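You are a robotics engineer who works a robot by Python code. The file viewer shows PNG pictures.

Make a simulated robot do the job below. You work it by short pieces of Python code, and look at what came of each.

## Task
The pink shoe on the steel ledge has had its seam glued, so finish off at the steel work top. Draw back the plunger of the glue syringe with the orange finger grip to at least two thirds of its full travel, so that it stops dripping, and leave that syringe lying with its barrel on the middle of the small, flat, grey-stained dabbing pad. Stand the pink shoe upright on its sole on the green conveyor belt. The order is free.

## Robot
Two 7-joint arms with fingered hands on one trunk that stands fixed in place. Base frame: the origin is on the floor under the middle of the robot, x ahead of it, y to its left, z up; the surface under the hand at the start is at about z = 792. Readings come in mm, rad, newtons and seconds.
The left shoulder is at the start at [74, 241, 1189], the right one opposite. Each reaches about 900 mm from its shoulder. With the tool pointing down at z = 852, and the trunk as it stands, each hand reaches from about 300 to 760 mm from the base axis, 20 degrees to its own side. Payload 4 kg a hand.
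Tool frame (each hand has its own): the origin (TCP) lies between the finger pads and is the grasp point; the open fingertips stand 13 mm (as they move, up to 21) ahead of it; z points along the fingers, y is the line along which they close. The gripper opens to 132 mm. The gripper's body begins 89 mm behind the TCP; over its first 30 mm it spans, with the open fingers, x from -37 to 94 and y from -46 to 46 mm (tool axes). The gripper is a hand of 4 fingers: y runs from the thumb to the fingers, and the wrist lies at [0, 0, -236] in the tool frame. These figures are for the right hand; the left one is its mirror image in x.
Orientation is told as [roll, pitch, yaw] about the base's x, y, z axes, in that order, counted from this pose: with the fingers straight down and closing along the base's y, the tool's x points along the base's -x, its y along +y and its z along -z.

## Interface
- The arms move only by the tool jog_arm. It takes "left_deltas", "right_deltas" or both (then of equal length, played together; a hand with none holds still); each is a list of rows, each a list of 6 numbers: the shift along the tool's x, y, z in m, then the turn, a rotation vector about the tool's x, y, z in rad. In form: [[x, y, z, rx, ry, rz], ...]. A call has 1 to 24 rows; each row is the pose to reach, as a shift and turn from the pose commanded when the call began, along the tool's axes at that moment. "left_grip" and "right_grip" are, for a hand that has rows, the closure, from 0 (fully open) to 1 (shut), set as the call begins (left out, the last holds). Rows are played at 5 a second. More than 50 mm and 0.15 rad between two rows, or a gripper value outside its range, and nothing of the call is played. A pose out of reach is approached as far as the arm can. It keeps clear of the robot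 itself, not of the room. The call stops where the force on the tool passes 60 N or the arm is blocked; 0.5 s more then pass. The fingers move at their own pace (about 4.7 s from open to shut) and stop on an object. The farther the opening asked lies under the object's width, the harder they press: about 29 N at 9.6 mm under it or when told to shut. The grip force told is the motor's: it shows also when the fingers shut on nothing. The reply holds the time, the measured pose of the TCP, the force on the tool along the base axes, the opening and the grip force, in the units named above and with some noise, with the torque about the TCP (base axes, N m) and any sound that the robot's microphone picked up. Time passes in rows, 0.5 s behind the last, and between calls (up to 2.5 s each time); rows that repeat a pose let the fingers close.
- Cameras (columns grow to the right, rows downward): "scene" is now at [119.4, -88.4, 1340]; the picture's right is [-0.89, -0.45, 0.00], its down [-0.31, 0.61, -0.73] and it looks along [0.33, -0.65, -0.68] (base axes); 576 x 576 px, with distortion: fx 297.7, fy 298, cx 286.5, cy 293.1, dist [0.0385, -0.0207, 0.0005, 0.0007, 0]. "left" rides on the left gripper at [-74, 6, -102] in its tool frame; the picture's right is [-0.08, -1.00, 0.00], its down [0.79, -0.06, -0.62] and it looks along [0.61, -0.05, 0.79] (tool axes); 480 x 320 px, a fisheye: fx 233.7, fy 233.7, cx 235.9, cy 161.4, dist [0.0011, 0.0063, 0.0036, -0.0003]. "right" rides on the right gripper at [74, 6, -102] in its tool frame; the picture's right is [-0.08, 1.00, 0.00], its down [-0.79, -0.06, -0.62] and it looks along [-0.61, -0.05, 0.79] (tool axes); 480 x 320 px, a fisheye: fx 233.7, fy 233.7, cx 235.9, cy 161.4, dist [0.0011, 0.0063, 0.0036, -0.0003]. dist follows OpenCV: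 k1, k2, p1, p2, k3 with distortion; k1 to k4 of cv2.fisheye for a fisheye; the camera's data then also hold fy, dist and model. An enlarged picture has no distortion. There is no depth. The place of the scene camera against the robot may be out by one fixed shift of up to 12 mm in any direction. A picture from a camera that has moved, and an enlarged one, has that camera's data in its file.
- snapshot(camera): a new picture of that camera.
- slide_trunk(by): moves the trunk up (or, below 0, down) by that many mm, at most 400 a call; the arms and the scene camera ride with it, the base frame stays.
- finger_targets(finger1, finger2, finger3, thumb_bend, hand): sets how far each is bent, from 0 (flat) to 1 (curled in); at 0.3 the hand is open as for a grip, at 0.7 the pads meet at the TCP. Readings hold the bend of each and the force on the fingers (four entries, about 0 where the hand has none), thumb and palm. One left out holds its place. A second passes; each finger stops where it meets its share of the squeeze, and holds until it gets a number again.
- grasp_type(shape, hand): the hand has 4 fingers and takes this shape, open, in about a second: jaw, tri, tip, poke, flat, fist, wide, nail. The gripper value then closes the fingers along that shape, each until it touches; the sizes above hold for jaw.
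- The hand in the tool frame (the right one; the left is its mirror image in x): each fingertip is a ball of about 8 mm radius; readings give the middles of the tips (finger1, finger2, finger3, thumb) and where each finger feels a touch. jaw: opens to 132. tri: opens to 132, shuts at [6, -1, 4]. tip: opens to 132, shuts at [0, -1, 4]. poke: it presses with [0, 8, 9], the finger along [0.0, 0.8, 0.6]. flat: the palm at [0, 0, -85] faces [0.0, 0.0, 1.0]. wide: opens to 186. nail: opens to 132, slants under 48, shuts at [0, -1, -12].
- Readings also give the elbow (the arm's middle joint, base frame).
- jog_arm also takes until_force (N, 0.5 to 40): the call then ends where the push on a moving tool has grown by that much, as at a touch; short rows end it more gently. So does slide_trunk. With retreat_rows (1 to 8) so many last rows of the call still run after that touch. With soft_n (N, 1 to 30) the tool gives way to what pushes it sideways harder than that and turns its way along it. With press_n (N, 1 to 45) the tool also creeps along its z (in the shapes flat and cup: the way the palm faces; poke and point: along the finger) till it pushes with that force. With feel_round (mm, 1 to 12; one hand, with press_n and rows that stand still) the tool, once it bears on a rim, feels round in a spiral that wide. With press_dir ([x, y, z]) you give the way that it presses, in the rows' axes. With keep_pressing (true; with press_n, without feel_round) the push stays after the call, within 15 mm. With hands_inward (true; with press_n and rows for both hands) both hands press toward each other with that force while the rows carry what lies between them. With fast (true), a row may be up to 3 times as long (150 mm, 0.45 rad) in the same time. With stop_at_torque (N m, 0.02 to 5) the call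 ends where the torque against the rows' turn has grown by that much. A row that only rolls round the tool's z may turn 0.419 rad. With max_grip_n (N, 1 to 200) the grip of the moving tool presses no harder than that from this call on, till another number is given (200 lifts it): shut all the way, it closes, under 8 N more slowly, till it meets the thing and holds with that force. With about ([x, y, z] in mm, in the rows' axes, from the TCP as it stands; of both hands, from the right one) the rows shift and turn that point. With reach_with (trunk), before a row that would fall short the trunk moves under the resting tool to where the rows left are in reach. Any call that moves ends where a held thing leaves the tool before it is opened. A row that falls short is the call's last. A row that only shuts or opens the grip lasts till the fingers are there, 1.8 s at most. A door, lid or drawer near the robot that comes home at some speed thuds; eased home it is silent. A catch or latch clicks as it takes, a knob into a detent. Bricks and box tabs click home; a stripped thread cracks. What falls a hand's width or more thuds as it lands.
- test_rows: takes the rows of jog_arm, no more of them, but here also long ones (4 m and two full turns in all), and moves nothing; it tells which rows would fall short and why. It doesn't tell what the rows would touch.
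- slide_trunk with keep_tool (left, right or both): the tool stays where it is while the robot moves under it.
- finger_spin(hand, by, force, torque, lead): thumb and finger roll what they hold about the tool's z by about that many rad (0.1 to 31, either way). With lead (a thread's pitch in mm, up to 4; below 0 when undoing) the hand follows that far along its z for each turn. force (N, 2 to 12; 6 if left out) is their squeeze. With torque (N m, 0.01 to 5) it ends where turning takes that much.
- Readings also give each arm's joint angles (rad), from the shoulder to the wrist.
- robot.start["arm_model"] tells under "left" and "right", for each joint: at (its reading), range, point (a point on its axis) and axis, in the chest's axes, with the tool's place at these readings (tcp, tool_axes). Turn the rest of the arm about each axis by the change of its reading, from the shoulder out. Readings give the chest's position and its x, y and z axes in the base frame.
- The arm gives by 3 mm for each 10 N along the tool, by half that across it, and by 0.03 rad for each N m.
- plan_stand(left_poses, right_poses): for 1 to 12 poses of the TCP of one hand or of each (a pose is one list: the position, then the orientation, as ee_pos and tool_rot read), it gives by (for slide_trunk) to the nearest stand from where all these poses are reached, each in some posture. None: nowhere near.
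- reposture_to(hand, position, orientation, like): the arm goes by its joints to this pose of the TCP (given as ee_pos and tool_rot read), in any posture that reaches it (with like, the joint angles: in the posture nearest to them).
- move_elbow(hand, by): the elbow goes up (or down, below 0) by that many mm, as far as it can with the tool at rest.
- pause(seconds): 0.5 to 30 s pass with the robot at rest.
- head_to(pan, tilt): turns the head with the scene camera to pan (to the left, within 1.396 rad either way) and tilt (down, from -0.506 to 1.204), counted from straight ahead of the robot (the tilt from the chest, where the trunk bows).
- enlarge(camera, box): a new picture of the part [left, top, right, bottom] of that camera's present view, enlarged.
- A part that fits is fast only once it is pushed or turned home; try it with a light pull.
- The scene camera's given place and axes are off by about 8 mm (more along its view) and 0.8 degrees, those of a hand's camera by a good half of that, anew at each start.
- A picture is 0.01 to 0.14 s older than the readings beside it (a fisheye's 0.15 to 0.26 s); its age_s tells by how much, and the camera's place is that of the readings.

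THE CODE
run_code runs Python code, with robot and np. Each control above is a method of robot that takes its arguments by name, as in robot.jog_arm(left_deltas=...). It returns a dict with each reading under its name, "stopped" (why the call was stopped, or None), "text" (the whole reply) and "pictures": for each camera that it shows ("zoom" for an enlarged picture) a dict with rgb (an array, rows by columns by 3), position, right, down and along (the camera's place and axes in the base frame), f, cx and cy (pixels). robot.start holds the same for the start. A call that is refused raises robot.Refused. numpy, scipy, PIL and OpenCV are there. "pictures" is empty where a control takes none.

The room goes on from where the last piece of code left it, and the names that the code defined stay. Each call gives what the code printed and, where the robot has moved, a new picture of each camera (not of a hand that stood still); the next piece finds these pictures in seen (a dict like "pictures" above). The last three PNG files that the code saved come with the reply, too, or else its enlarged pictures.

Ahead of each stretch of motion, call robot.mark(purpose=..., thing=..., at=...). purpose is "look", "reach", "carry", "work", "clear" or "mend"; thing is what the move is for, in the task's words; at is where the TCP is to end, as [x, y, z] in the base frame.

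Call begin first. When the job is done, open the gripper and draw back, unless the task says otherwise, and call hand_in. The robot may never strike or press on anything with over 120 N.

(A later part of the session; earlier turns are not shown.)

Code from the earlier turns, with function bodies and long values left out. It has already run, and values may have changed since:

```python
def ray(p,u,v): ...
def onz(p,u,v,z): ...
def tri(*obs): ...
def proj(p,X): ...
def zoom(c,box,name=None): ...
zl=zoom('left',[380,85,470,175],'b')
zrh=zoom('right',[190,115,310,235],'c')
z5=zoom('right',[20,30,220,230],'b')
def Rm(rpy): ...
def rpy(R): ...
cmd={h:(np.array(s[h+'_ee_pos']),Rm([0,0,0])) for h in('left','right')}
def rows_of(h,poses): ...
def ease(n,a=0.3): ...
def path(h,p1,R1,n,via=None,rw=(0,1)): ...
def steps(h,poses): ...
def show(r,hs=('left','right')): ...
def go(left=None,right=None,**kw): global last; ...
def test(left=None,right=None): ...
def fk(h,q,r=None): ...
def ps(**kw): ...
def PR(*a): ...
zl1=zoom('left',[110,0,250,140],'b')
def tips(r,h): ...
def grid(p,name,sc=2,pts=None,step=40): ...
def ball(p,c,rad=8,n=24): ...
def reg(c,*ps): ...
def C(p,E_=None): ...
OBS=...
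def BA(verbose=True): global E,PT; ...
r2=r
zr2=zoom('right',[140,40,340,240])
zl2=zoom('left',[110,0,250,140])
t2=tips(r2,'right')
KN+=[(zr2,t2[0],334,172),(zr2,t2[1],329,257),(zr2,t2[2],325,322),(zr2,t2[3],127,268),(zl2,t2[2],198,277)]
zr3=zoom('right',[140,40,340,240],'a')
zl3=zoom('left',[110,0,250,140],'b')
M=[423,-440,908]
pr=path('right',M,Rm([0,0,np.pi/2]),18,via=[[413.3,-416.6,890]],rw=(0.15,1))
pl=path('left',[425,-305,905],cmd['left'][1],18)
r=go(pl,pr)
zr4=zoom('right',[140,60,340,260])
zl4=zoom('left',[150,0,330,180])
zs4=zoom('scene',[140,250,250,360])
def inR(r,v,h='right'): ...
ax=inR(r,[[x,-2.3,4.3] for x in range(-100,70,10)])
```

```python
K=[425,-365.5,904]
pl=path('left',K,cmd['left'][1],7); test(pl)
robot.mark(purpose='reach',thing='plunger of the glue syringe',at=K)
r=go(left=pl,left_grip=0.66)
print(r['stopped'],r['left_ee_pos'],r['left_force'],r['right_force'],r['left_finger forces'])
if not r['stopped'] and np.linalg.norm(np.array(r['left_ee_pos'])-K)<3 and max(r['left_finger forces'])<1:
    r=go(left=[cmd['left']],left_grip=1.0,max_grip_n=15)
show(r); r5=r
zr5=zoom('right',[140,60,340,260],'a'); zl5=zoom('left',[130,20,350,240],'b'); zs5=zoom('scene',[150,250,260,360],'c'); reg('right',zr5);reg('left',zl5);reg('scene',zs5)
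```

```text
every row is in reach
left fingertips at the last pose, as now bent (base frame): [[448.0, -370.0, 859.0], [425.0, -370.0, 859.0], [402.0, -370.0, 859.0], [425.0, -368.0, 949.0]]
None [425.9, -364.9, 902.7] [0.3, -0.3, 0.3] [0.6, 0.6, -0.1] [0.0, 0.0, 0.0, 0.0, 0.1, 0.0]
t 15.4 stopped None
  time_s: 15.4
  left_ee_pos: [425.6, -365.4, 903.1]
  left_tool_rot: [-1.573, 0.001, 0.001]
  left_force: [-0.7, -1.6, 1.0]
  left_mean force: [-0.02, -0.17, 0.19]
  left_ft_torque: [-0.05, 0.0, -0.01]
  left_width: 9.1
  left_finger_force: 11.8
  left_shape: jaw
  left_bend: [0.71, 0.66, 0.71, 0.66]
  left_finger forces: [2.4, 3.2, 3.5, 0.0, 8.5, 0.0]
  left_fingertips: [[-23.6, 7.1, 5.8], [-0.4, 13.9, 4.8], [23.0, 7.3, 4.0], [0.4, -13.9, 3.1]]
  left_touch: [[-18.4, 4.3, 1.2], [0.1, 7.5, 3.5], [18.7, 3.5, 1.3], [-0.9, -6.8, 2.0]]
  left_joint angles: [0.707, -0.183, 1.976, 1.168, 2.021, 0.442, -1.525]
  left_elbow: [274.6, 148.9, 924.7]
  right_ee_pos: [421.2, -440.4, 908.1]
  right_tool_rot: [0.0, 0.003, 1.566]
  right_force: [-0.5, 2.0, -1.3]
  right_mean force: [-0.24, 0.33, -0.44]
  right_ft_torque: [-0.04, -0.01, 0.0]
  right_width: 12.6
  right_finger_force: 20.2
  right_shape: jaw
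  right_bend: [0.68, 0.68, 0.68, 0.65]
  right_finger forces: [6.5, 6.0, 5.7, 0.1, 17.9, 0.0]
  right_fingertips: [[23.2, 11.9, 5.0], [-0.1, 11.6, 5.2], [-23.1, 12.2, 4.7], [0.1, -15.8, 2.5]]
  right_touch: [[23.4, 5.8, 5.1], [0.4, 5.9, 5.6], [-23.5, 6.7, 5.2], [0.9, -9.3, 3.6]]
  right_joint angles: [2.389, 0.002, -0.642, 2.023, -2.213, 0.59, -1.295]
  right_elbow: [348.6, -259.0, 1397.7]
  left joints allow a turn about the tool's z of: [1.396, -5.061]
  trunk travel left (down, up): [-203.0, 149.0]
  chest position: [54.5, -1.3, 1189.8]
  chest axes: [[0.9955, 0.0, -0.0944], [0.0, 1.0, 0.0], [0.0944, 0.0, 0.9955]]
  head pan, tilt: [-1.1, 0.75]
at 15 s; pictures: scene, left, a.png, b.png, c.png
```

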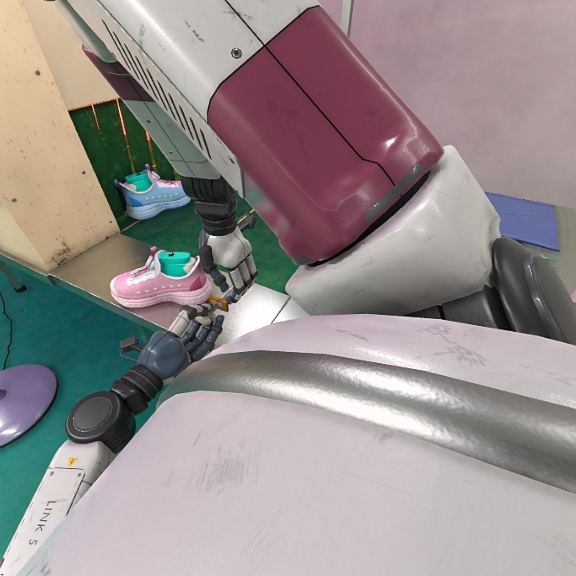

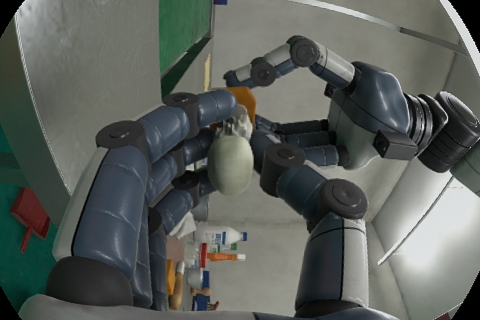

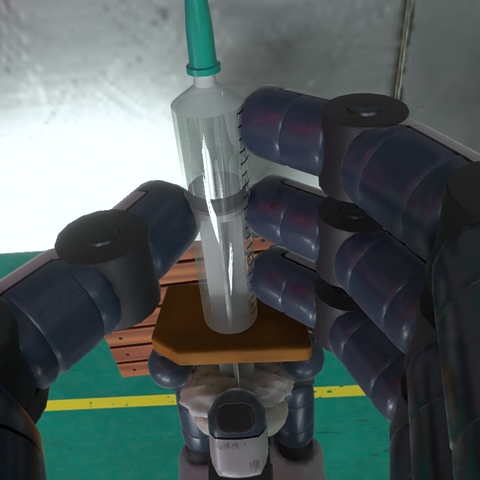

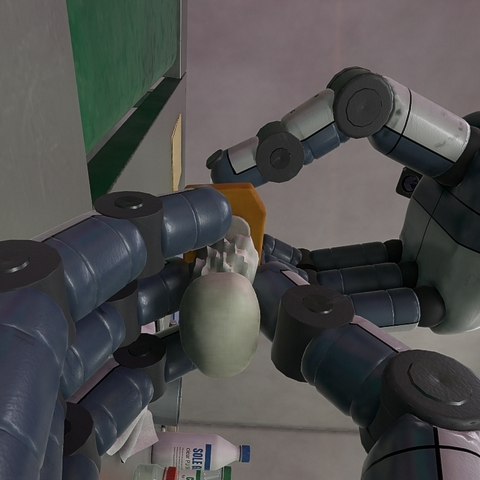

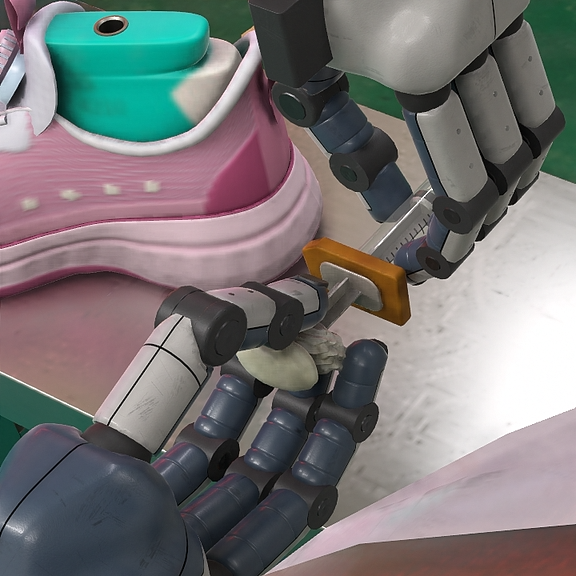

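```python
K2=[425,-333.5,904]
robot.mark(purpose='work',thing='plunger of the glue syringe',at=K2)
r=go(left=path('left',K2,cmd['left'][1],9),until_force=18)
show(r); r6=r
zr6=zoom('right',[140,60,340,260]); zl6=zoom('left',[130,0,350,220]); zs6=zoom('scene',[160,260,260,360]); reg('right',zr6);reg('left',zl6);reg('scene',zs6)
ax=inR(r,[[x,-2.3,4.3] for x in range(-130,70,10)])
for p,n in((zr6,'a'),(zl6,'b'),(zs6,'c')): grid(p,n,pts=proj(C(p),ax))
```

```text
t 17.7 stopped None
  time_s: 17.7
  left_ee_pos: [423.7, -334.9, 903.3]
  left_tool_rot: [-1.573, 0.003, 0.001]
  left_force: [0.0, -1.6, 0.3]
  left_ft_torque: [-0.03, 0.01, 0.02]
  left_width: 7.7
  left_finger_force: 15.5
  left_shape: jaw
  left_bend: [0.71, 0.66, 0.71, 0.67]
  left_finger forces: [3.6, 4.5, 5.2, 0.0, 11.7, 0.0]
  left_fingertips: [[-22.8, 5.7, 4.9], [-0.4, 13.9, 4.8], [22.9, 6.4, 4.3], [0.4, -13.9, 3.1]]
  left_touch: [[-19.2, 3.2, 1.2], [0.1, 8.2, 2.9], [19.2, 4.5, 1.6], [-0.4, -7.0, 1.7]]
  left_joint angles: [0.703, -0.084, 1.958, 1.292, 2.007, 0.426, -1.468]
  left_elbow: [278.3, 186.0, 914.5]
  right_ee_pos: [421.2, -439.9, 908.2]
  right_tool_rot: [0.0, 0.002, 1.567]
  right_force: [-0.2, 3.0, -0.5]
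  right_ft_torque: [-0.02, 0.01, -0.03]
  right_width: 12.6
  right_finger_force: 19.8
  right_shape: jaw
  right_bend: [0.68, 0.68, 0.68, 0.65]
  right_finger forces: [6.1, 6.2, 5.9, 0.0, 17.7, 0.1]
  right_fingertips: [[23.2, 11.9, 5.0], [-0.1, 11.6, 5.2], [-23.1, 12.2, 4.7], [0.1, -15.8, 2.5]]
  right_touch: [[23.0, 5.4, 4.6], [0.0, 6.0, 4.9], [-22.7, 5.4, 4.9], [-0.7, -10.4, 4.7]]
  right_joint angles: [2.389, 0.002, -0.642, 2.023, -2.213, 0.59, -1.295]
  right_elbow: [348.6, -259.0, 1397.7]
  left joints allow a turn about the tool's z of: [1.571, -5.061]
  trunk travel left (down, up): [-203.0, 149.0]
  chest position: [54.6, -1.3, 1189.8]
  chest axes: [[0.9955, 0.0, -0.0944], [0.0, 1.0, 0.0], [0.0944, 0.0, 0.9955]]
  head pan, tilt: [-1.1, 0.75]
at 18 s; pictures: scene, left, a.png, b.png, c.png
```

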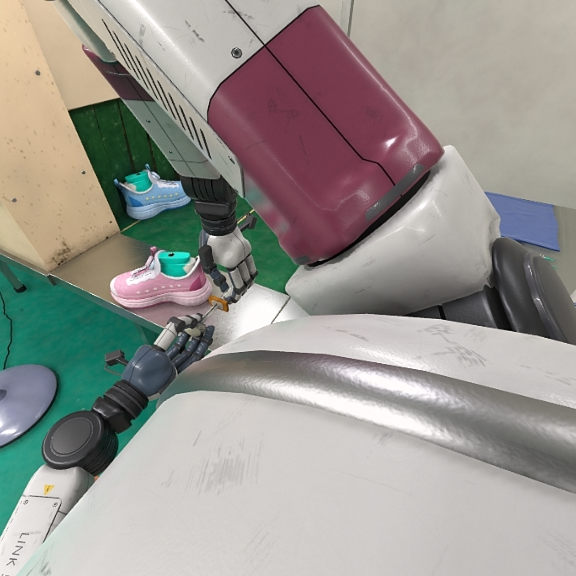

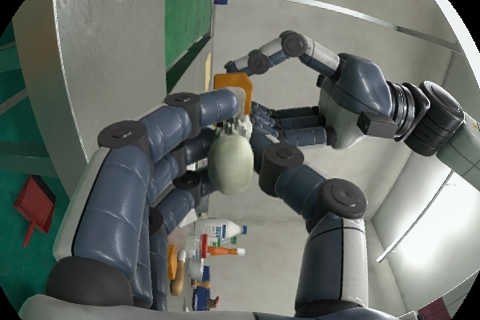

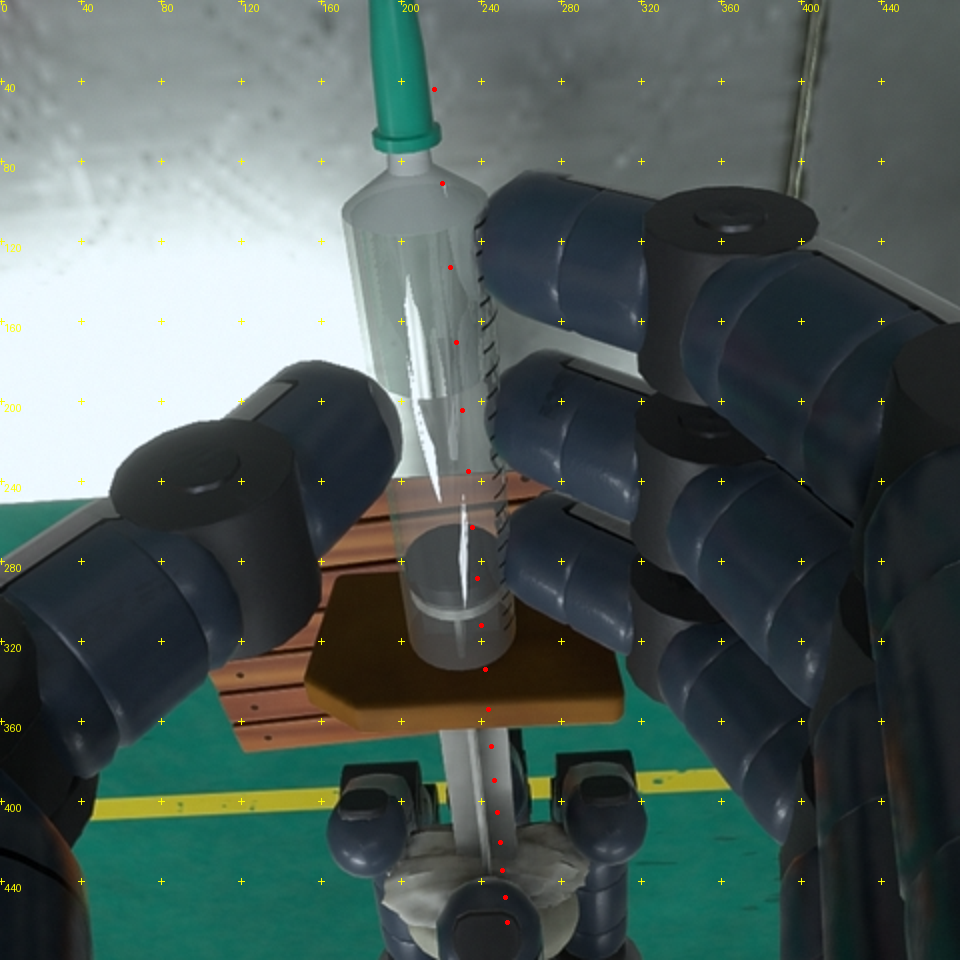

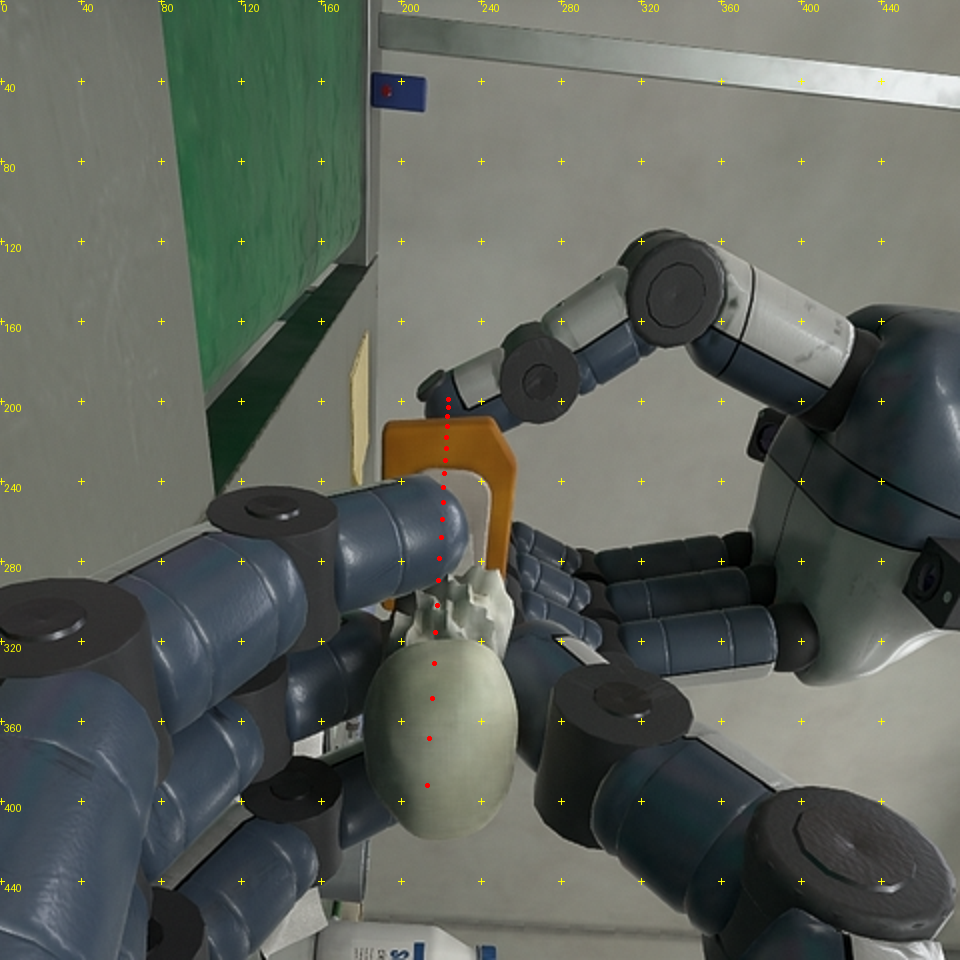

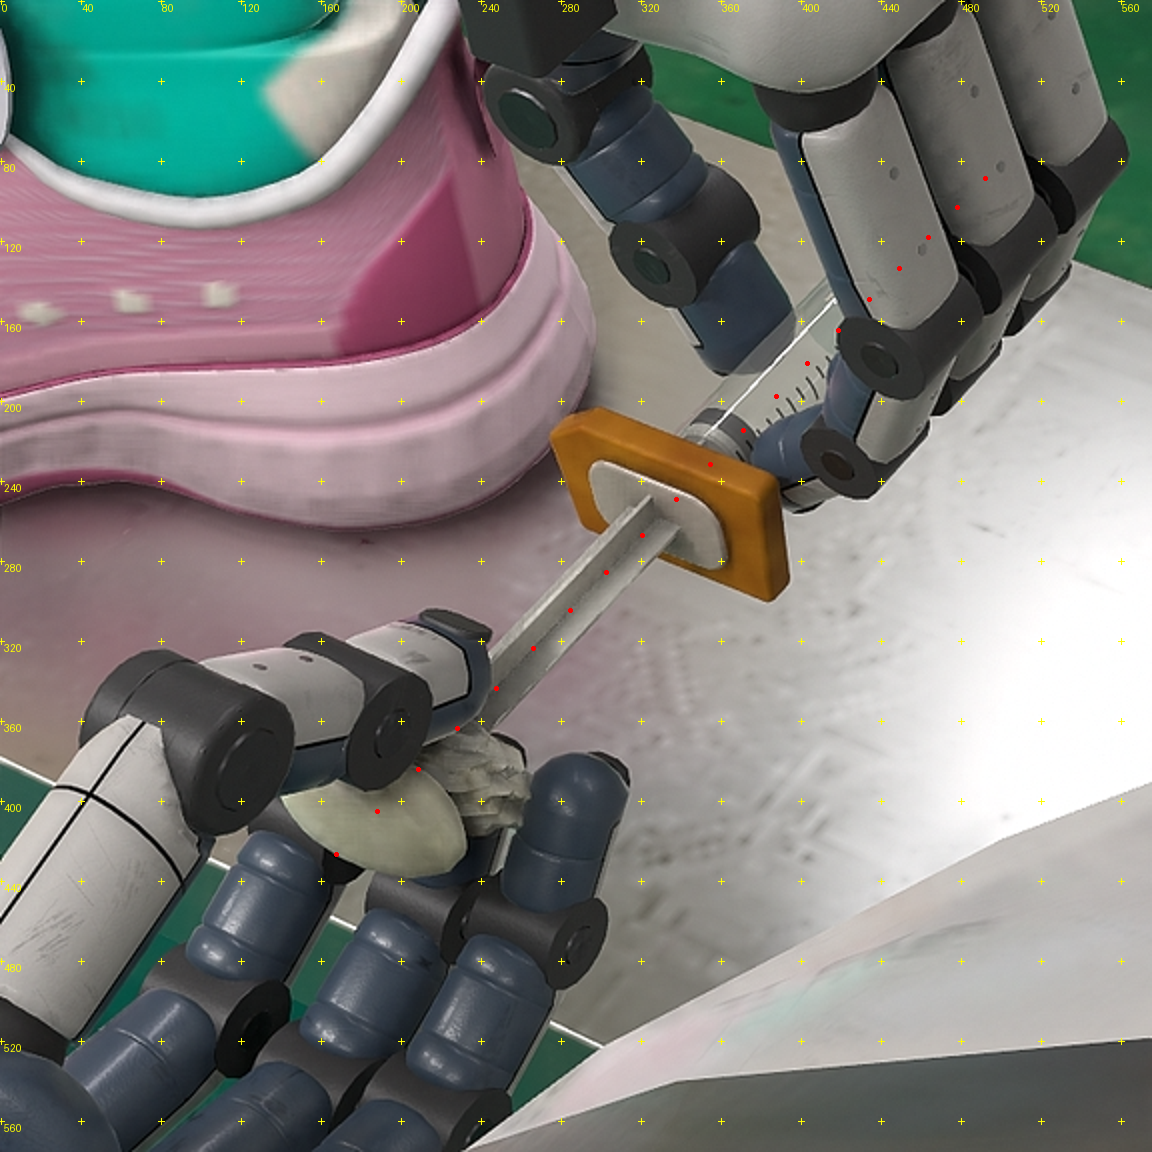

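```python
L3=[425,-240,904]
robot.mark(purpose='clear',thing='plunger of the glue syringe',at=L3)
pl=[cmd['left']]*5+path('left',L3,cmd['left'][1],7)
r=go(left=pl,left_grip=0.5); show(r); r7=r
zr7=zoom('right',[140,60,340,260]); zp7=zoom('right',[370,0,480,125]); zl7=zoom('left',[130,130,270,270]); reg('right',zr7,zp7);reg('left',zl7)
grid(zr7,'a')
pp=[PT['pad'+k] for k in 'ABCD']
grid(zp7,'b',pts=proj(C(zp7),pp));grid(zl7,'c',pts=proj(C(zl7),pp))
print(zp7['position'],zr6['position'],zr4['position'],inR(r,[74,6,-102]))
```

```text
t 21.9 stopped None
  time_s: 21.9
  left_ee_pos: [423.9, -239.3, 903.4]
  left_tool_rot: [-1.571, 0.003, 0.003]
  left_force: [0.0, 0.0, 0.3]
  left_ft_torque: [0.03, 0.0, 0.02]
  left_width: 65.0
  left_finger_force: 0.1
  left_shape: jaw
  left_bend: [0.5, 0.5, 0.5, 0.5]
  left_finger forces: [0.1, 0.0, 0.0, 0.0, 0.0, 0.0]
  left_fingertips: [[-22.4, 41.5, 5.0], [0.4, 41.0, 4.6], [23.0, 40.9, 4.9], [0.4, -42.0, 2.4]]
  left_joint angles: [0.675, 0.183, 1.972, 1.552, 2.053, 0.445, -1.433]
  left_elbow: [271.2, 274.0, 908.0]
  right_ee_pos: [421.3, -440.8, 908.2]
  right_tool_rot: [0.0, 0.003, 1.566]
  right_force: [0.7, -0.2, 0.1]
  right_ft_torque: [-0.02, 0.02, 0.0]
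  right_width: 12.6
  right_finger_force: 19.8
  right_shape: jaw
  right_bend: [0.68, 0.68, 0.68, 0.65]
  right_finger forces: [6.0, 6.2, 6.0, 0.1, 17.8, 0.0]
  right_fingertips: [[23.2, 11.9, 5.0], [-0.1, 11.6, 5.2], [-23.1, 12.2, 4.7], [0.1, -15.8, 2.5]]
  right_touch: [[23.3, 6.2, 5.0], [0.3, 5.7, 4.9], [-23.0, 6.5, 4.9], [0.2, -9.6, 3.5]]
  right_joint angles: [2.386, 0.003, -0.642, 2.021, -2.213, 0.588, -1.295]
  right_elbow: [349.0, -261.8, 1398.2]
  left joints allow a turn about the tool's z of: [1.571, -4.887]
  trunk travel left (down, up): [-203.0, 149.0]
  chest position: [54.5, -0.2, 1191.1]
  chest axes: [[0.9956, 0.0, -0.0932], [0.0, 1.0, 0.0001], [0.0932, -0.0001, 0.9956]]
  head pan, tilt: [-1.1, 0.75]
[ 416.9 -512.4 1011. ] [ 416.9 -511.8 1010.9] [ 416.1 -513.  1011.3] [[ 414.947 -514.464 1010.422]]
at 22 s; pictures: scene, left, a.png, b.png, c.png
```

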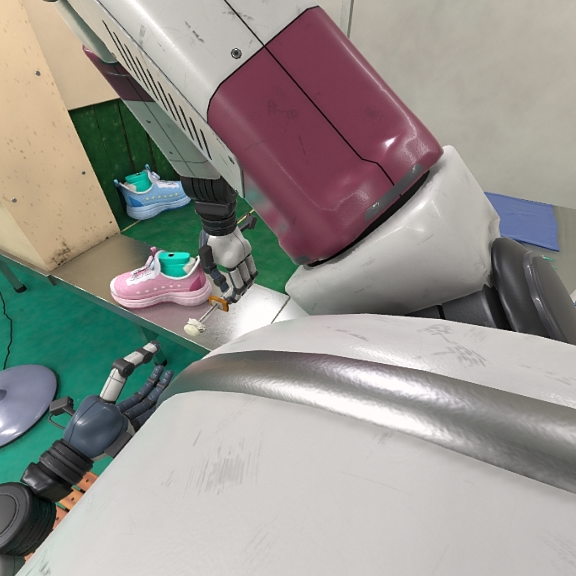

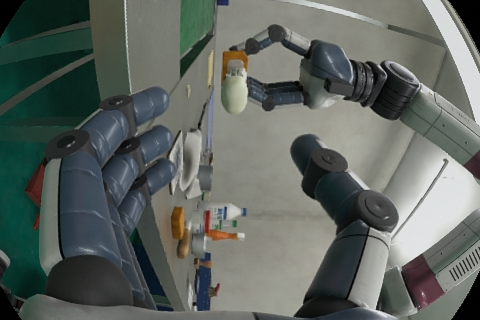

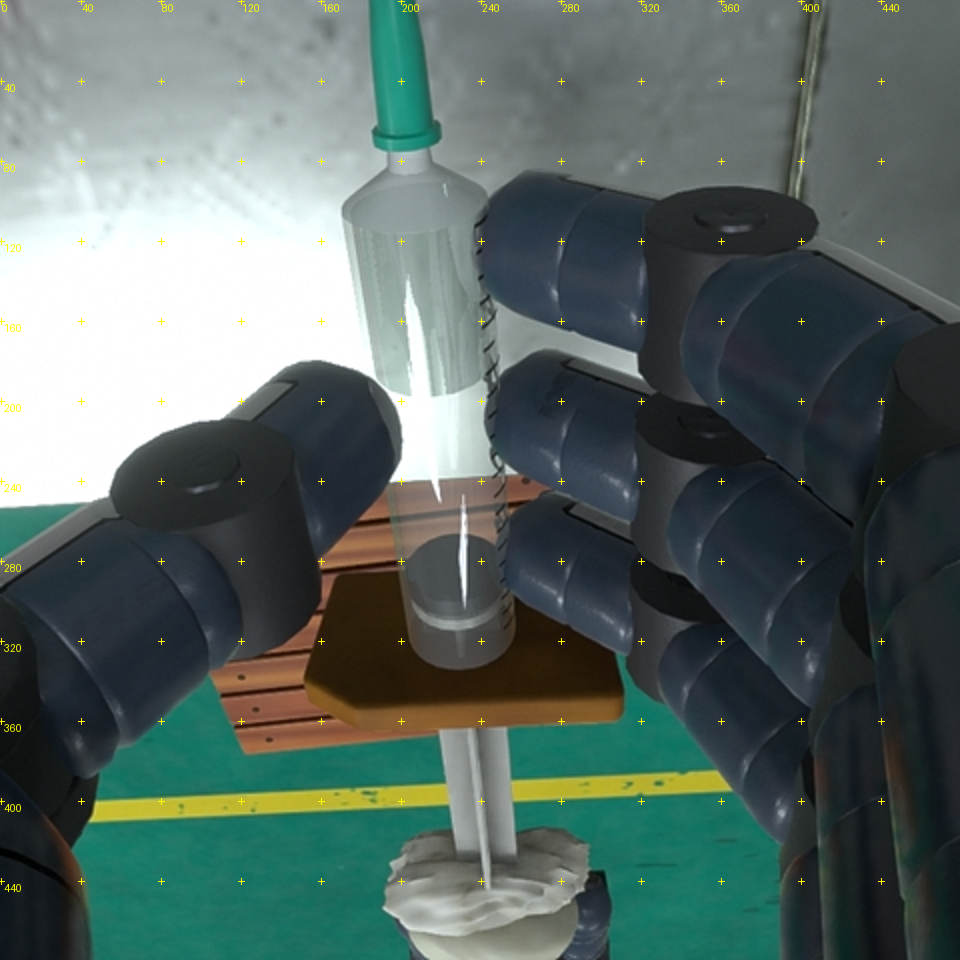

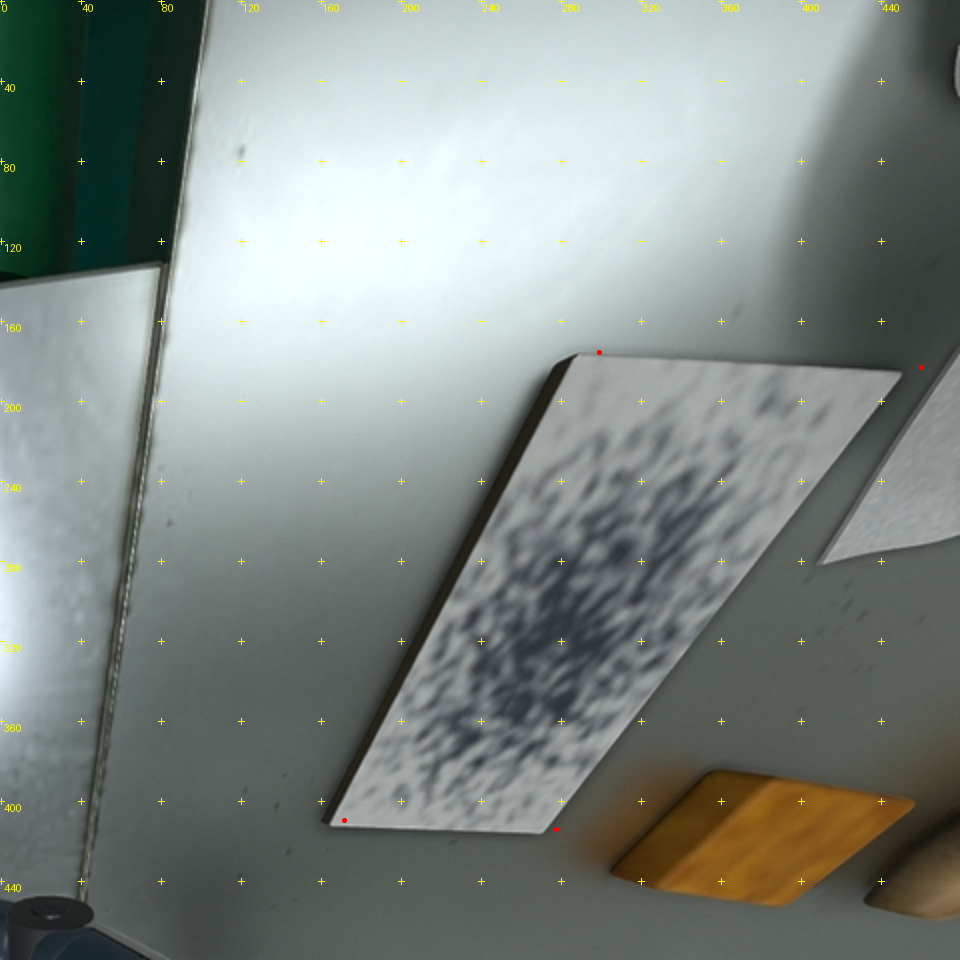

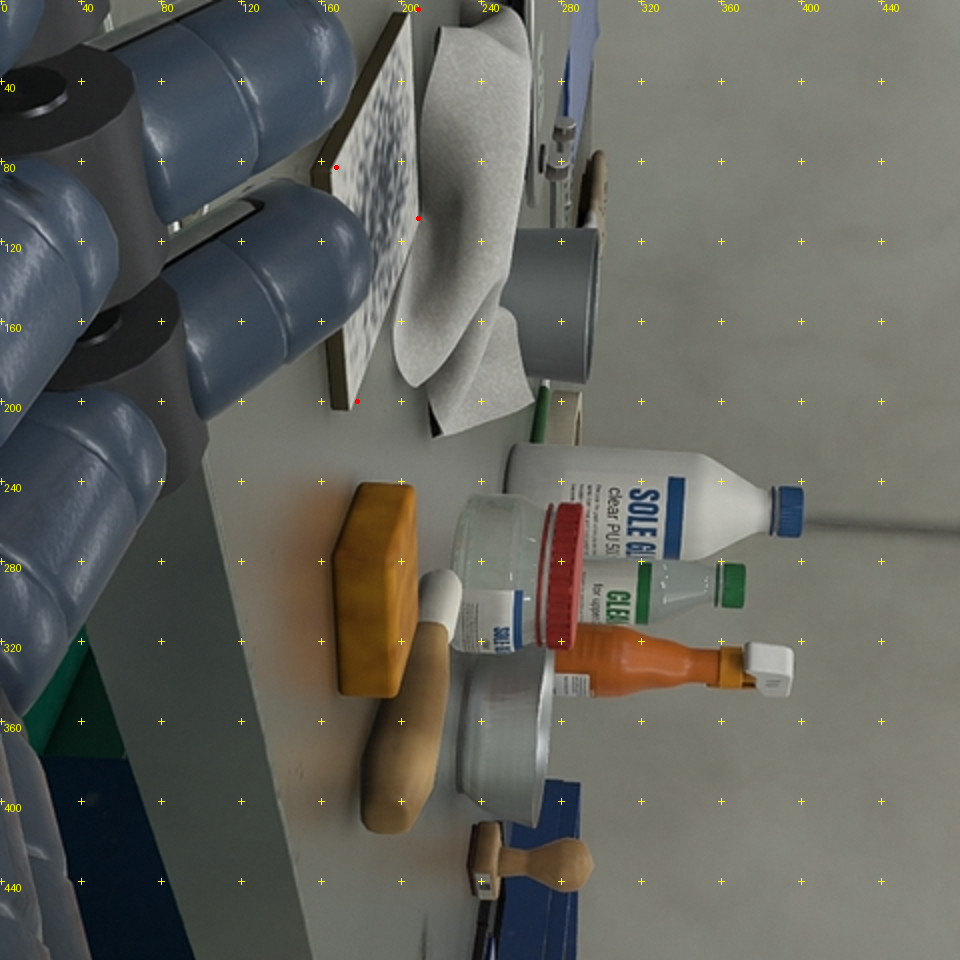

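```python
OBS['padA']+=[(zp7,165,412),(zl7,164,87)];OBS['padB']+=[(zp7,289,176),(zl7,204,7)];OBS['padC']+=[(zp7,451,186)];OBS['padD']+=[(zp7,271,416),(zl7,175,205)]
OBS['ledgefar']=[(zp7,80,133),(zl,279,375),(z5,355,102),(zl4,82,279)]
OBS['orange']=[(zp7,305,436),(zl7,166,276)]
BA()
pp=np.array([PT['pad'+k] for k in 'ABCD']); pc=pp.mean(0); d=pp[0]-pp[1]+pp[3]-pp[2]; print(pc,np.arctan2(d[1],d[0]))
yaw=1.47; Rp=Rm([0,0,yaw]); T=pc+[0,0,15]-Rp@np.array([-5,-2.3,4.3]); print(T)
pr=path('right',T+[0,0,22],Rp,16,via=[[T[0]+10,T[1]+3,915]]); print(steps('right',pr)); test(right=pr)
```

```text
{'right': array([-1.252,  0.503,  3.539, -0.007,  0.003,  0.002]), 'left': array([ 3.543,  3.02 ,  2.39 ,  0.008, -0.004, -0.006]), 'scene': array([ 3.996, 14.834, -5.171,  0.   ,  0.006, -0.002])}
tip [ 351.1 -431.8  816.3] [0.4, 0.7, 0.8, 1.0]
cone [ 377.4 -426.2  815.7] [0.6, 1.1, 0.4, 1.1, 0.5, 1.3]
piston [ 406.7 -418.9  816.6] [1.6, 1.4, 0.4, 0.7, 1.1, 0.2, 1.6]
screw [ 385.  -368.1  800.9] [0.3, 0.6, 0.8]
corner [ 349.  -351.4  800.8] [0.3, 0.7, 0.7]
padA [ 259.  -447.6  806.5] [1.0, 0.7, 1.4, 1.3, 1.6]
padB [ 246.9 -556.5  806.4] [0.3, 1.3, 2.8, 1.3, 1.6]
padC [ 161.8 -547.2  805. ] [0.2, 0.2, 0.2]
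padD [ 176.2 -437.9  807.6] [1.5, 2.9, 0.8, 1.8]
hole [ 593.5 -457.4  930.2] [0.3, 0.3]
flTRf [ 445.1 -387.6  828. ] [1.3, 1.0, 0.5, 1.6, 1.3]
dot0 [ 571.1 -434.5  864.4] [0.1, 0.1]
dot1 [ 587.3 -426.1  862.6] [0.0, 0.0]
dot2 [ 603.8 -416.8  860.5] [0.4, 0.4]
dot3 [ 619.7 -406.3  857.1] [0.4, 0.4]
dot4 [ 634.5 -394.3  853.8] [0.3, 0.3]
dot5 [ 648.8 -381.4  852. ] [0.5, 0.5]
ledgefar [ 350.2 -580.4  797.9] [1.7, 0.9, 0.2, 0.7]
orange [ 132.  -417.   802.8] [0.6, 0.6]
[[-3.9, 1.5], [-1.7, 1.9], [-2.3, -0.9], [-6.6, 4.4], [2.9, 3.7], [3.0, -2.3], [-4.0, -2.2], [-3.2, -1.8], [-3.2, -1.4], [-3.1, 1.3], [2.8, 2.4], [1.9, -0.3], [-0.1, -0.9], [-0.8, 3.8], [-0.3, -0.9], [-0.7, -1.4], [-2.0, 5.3], [3.1, -4.9], [2.2, -4.1], [1.5, -4.1], [-4.2, 2.3], [2.0, 1.3]]
[ 210.957 -497.288  806.363] 1.4494051810770123
[ 208.165 -502.031  825.663]
(np.float64(19.6), 0.008)
every row is in reach
right fingertips at the last pose, as now bent (base frame): [[193.0, -523.0, 843.0], [196.0, -500.0, 843.0], [198.0, -477.0, 843.0], [224.0, -503.0, 845.0]]
at 22 s; pictures: scene
```

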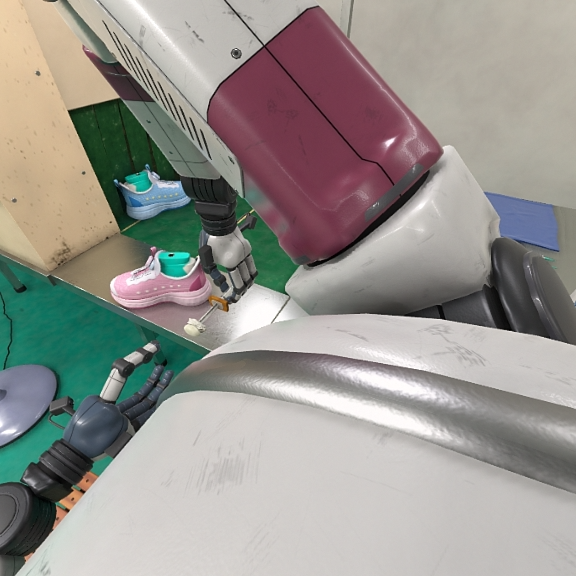

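```python
Rp=Rm([0,0.06,1.46]); T=pc+[0,0,17]-Rp@np.array([-5,-2.3,4.3]); print(T)
pr=path('right',T+[0,0,14],Rp,16,via=[[T[0]+10,T[1]+3,920]])
robot.mark(purpose='carry',thing='glue syringe onto the dabbing pad',at=T.round().tolist())
r=go(right=pr); show(r,['right']); r8=r
zr8=zoom('right',[90,0,390,240]); zl8=zoom('left',[140,100,260,220]); reg('right',zr8);reg('left',zl8)
pp=np.array([PT['pad'+k] for k in 'ABCD']+[pc])
grid(zr8,'a',pts=proj(C(zr8),pp));grid(zl8,'b',pts=proj(C(zl8),pp))
```

```text
[ 208.148 -501.738  827.955]
t 25.6 stopped None
  time_s: 25.6
  right_ee_pos: [206.4, -501.2, 842.1]
  right_tool_rot: [0.003, 0.061, 1.457]
  right_force: [0.5, -0.4, 0.1]
  right_ft_torque: [0.0, 0.04, -0.01]
  right_width: 12.6
  right_finger_force: 19.9
  right_shape: jaw
  right_bend: [0.68, 0.68, 0.68, 0.65]
  right_finger forces: [6.1, 6.2, 5.9, 0.0, 17.9, 0.1]
  right_fingertips: [[23.2, 11.9, 5.0], [-0.1, 11.6, 5.2], [-23.1, 12.2, 4.7], [0.1, -15.8, 2.5]]
  right_touch: [[23.5, 5.6, 4.6], [-0.3, 6.3, 4.7], [-22.9, 6.4, 4.9], [0.0, -10.3, 3.8]]
  right_joint angles: [2.868, 0.78, -0.911, 2.382, -2.267, -0.199, -1.874]
  right_elbow: [173.7, -498.8, 1394.3]
  right joints allow a turn about the tool's z of: [5.061, -1.745]
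  trunk travel left (down, up): [-203.0, 149.0]
  chest position: [54.5, -0.1, 1191.1]
  chest axes: [[0.9957, 0.0, -0.0932], [0.0, 1.0, 0.0], [0.0932, 0.0, 0.9957]]
  head pan, tilt: [-1.1, 0.75]
at 26 s; pictures: scene, right, a.png, b.png
```

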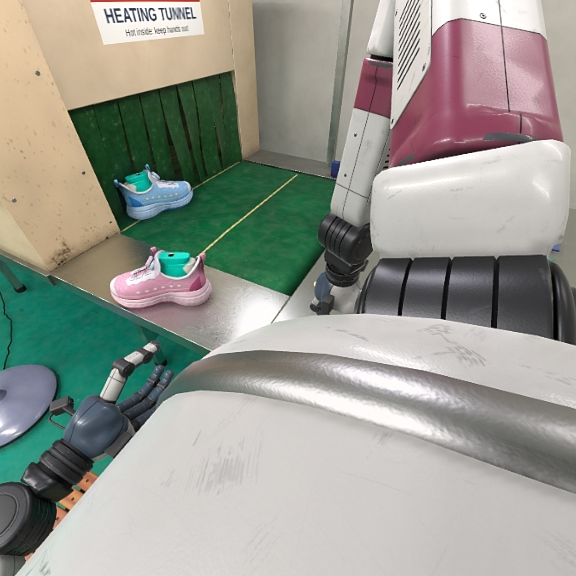

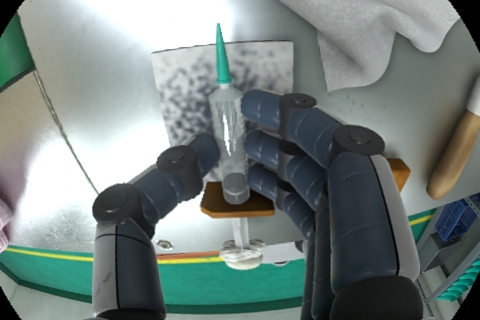

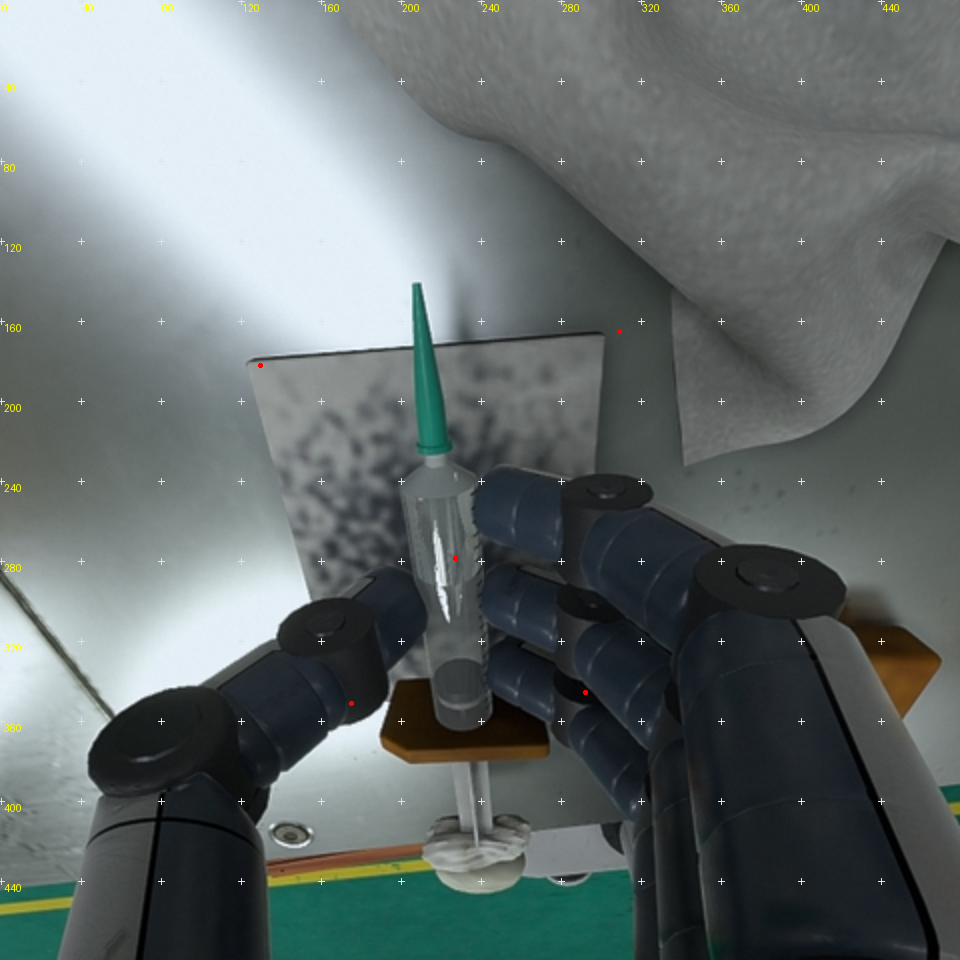

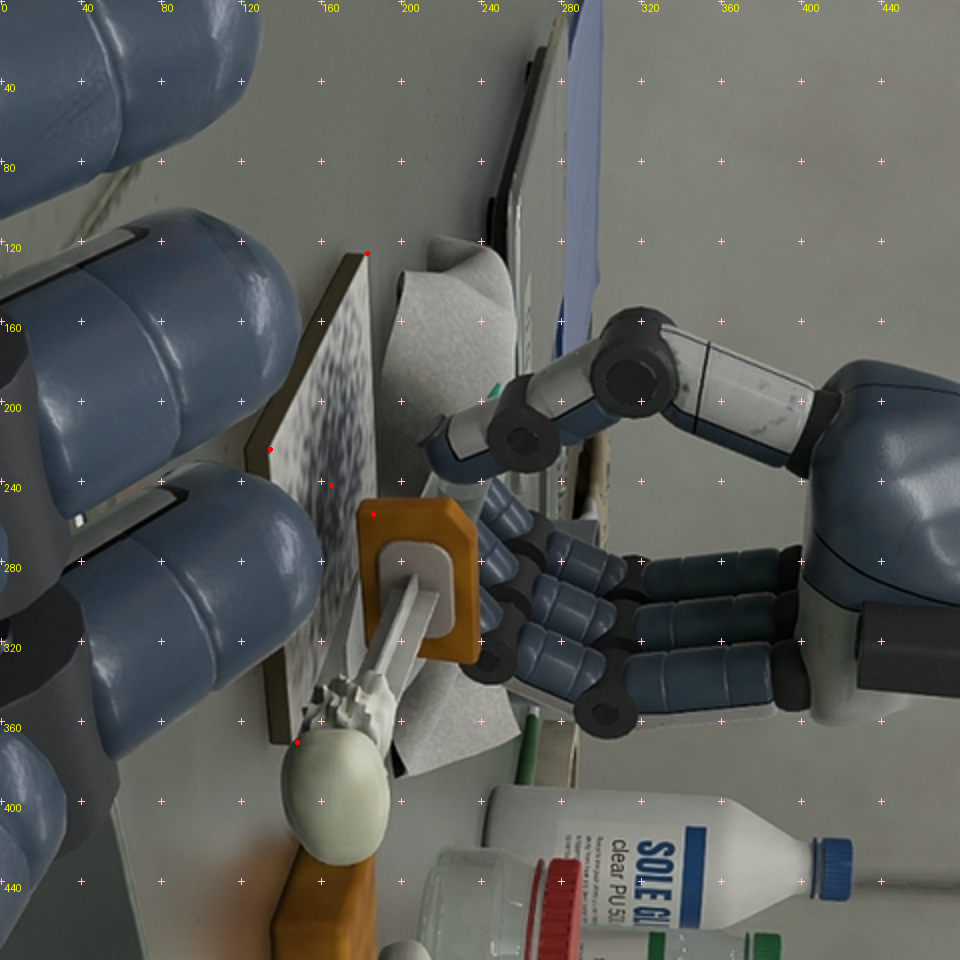

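```python
q=C(zr8); B=onz(q,123,181,806.4); Cc=onz(q,302,167,806.4); e=(B-Cc)/np.linalg.norm(B-Cc); n=np.array([-e[1],e[0],0]); pc8=(B+Cc)/2+55*n
print(B,Cc,np.linalg.norm(B-Cc),pc8)
zf,zb=inR(r,[[29,-2.3,4.3],[-38,-2.3,4.3]])[:,2]
bf,bb=onz(q,220,243,zf),onz(q,231,354,zb); bc=(bf+bb)/2; print(bf,bb,bc)
dxy=pc8-bc; dxy[2]=0; print(dxy)
assert np.linalg.norm(dxy)<8
T2=cmd['right'][0]+dxy; T2[2]=824.5
robot.mark(purpose='carry',thing='glue syringe onto the dabbing pad',at=[round(T2[0]),round(T2[1]),827])
p0=cmd['right'][0]
pr=[(np.r_[(p0+dxy*min(1,(i+1)/3))[:2],z],Rp) for i,z in enumerate([838.5,835,832,830,828.5,827,825.5,824,822.5])]
r=go(right=pr,until_force=2.0); show(r,['right']); r9=r
zr9=zoom('right',[90,0,390,240]); zl9=zoom('left',[140,110,250,220]); reg('right',zr9);reg('left',zl9)
grid(zr9,'a');grid(zl9,'b')
```

```text
[ 249.857 -557.6    806.4  ] [ 165.422 -547.3    806.4  ] 85.06086173712237 [ 214.299 -497.855  806.4  ]
[ 207.119 -530.342  839.569] [ 215.129 -464.     835.485] [ 211.124 -497.171  837.527]
[ 3.175 -0.683  0.   ]
t 27.8 stopped stopped in row 8 (right hand): the force on the tool changed by as much as was asked; the commanded pose now lies on the row's line, as far along as the tool got
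  time_s: 27.8
  right_ee_pos: [210.2, -502.5, 826.4]
  right_tool_rot: [0.0, 0.057, 1.455]
  right_force: [0.9, -0.4, 1.2]
  right_ft_torque: [0.02, -0.04, 0.03]
  right_width: 12.7
  right_finger_force: 20.1
  right_shape: jaw
  right_bend: [0.68, 0.68, 0.68, 0.65]
  right_finger forces: [5.6, 6.2, 6.6, 0.1, 18.7, 0.0]
  right_fingertips: [[23.2, 11.9, 5.0], [-0.1, 11.6, 5.2], [-23.1, 12.2, 4.7], [0.1, -15.8, 2.5]]
  right_touch: [[22.8, 5.9, 6.0], [0.3, 6.9, 4.7], [-23.1, 6.0, 3.6], [-0.1, -10.6, 3.7]]
  right_joint angles: [2.845, 0.84, -0.881, 2.354, -2.292, -0.236, -1.857]
  right_elbow: [173.2, -510.3, 1377.3]
  right joints allow a turn about the tool's z of: [5.061, -1.745]
  trunk travel left (down, up): [-202.0, 149.0]
  chest position: [54.5, -0.1, 1190.8]
  chest axes: [[0.9956, 0.0, -0.0935], [0.0, 1.0, 0.0], [0.0935, 0.0, 0.9956]]
  head pan, tilt: [-1.1, 0.75]
  stopped in row 8 (right hand): the force on the tool changed by as much as was asked; the commanded pose now lies on the row's line, as far along as the tool got
at 28 s; pictures: scene, right, a.png, b.png
```

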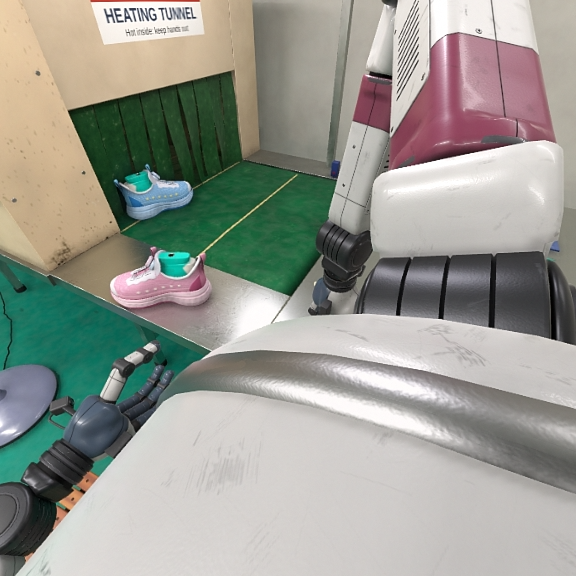

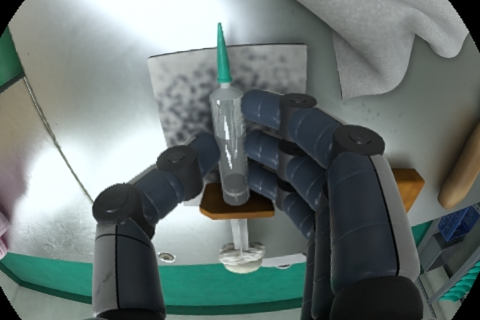

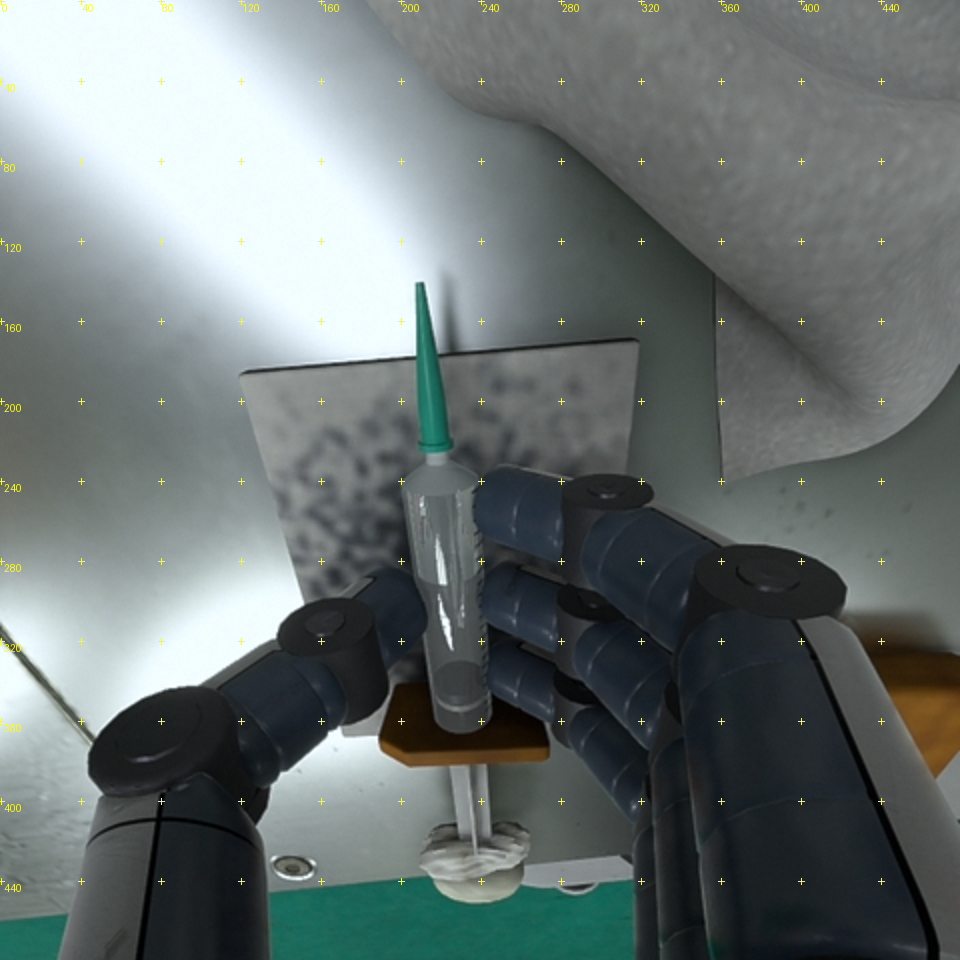

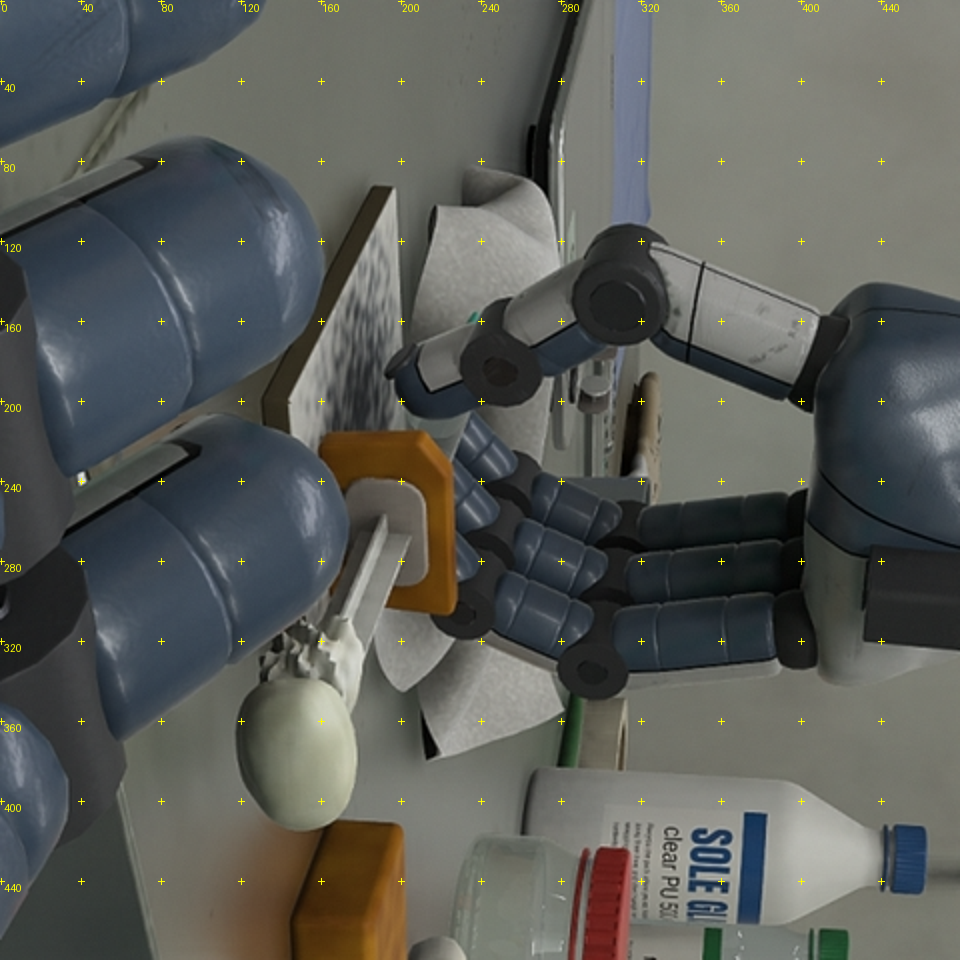

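```python
zb=zoom('scene',[110,130,340,360]); zs9=zoom('scene',[100,220,220,340]); reg('scene',zb,zs9)
grid(zb,'a');grid(zs9,'b');grid(zrh,'c')
```

```text
at 28 s; pictures: a.png, b.png, c.png
```

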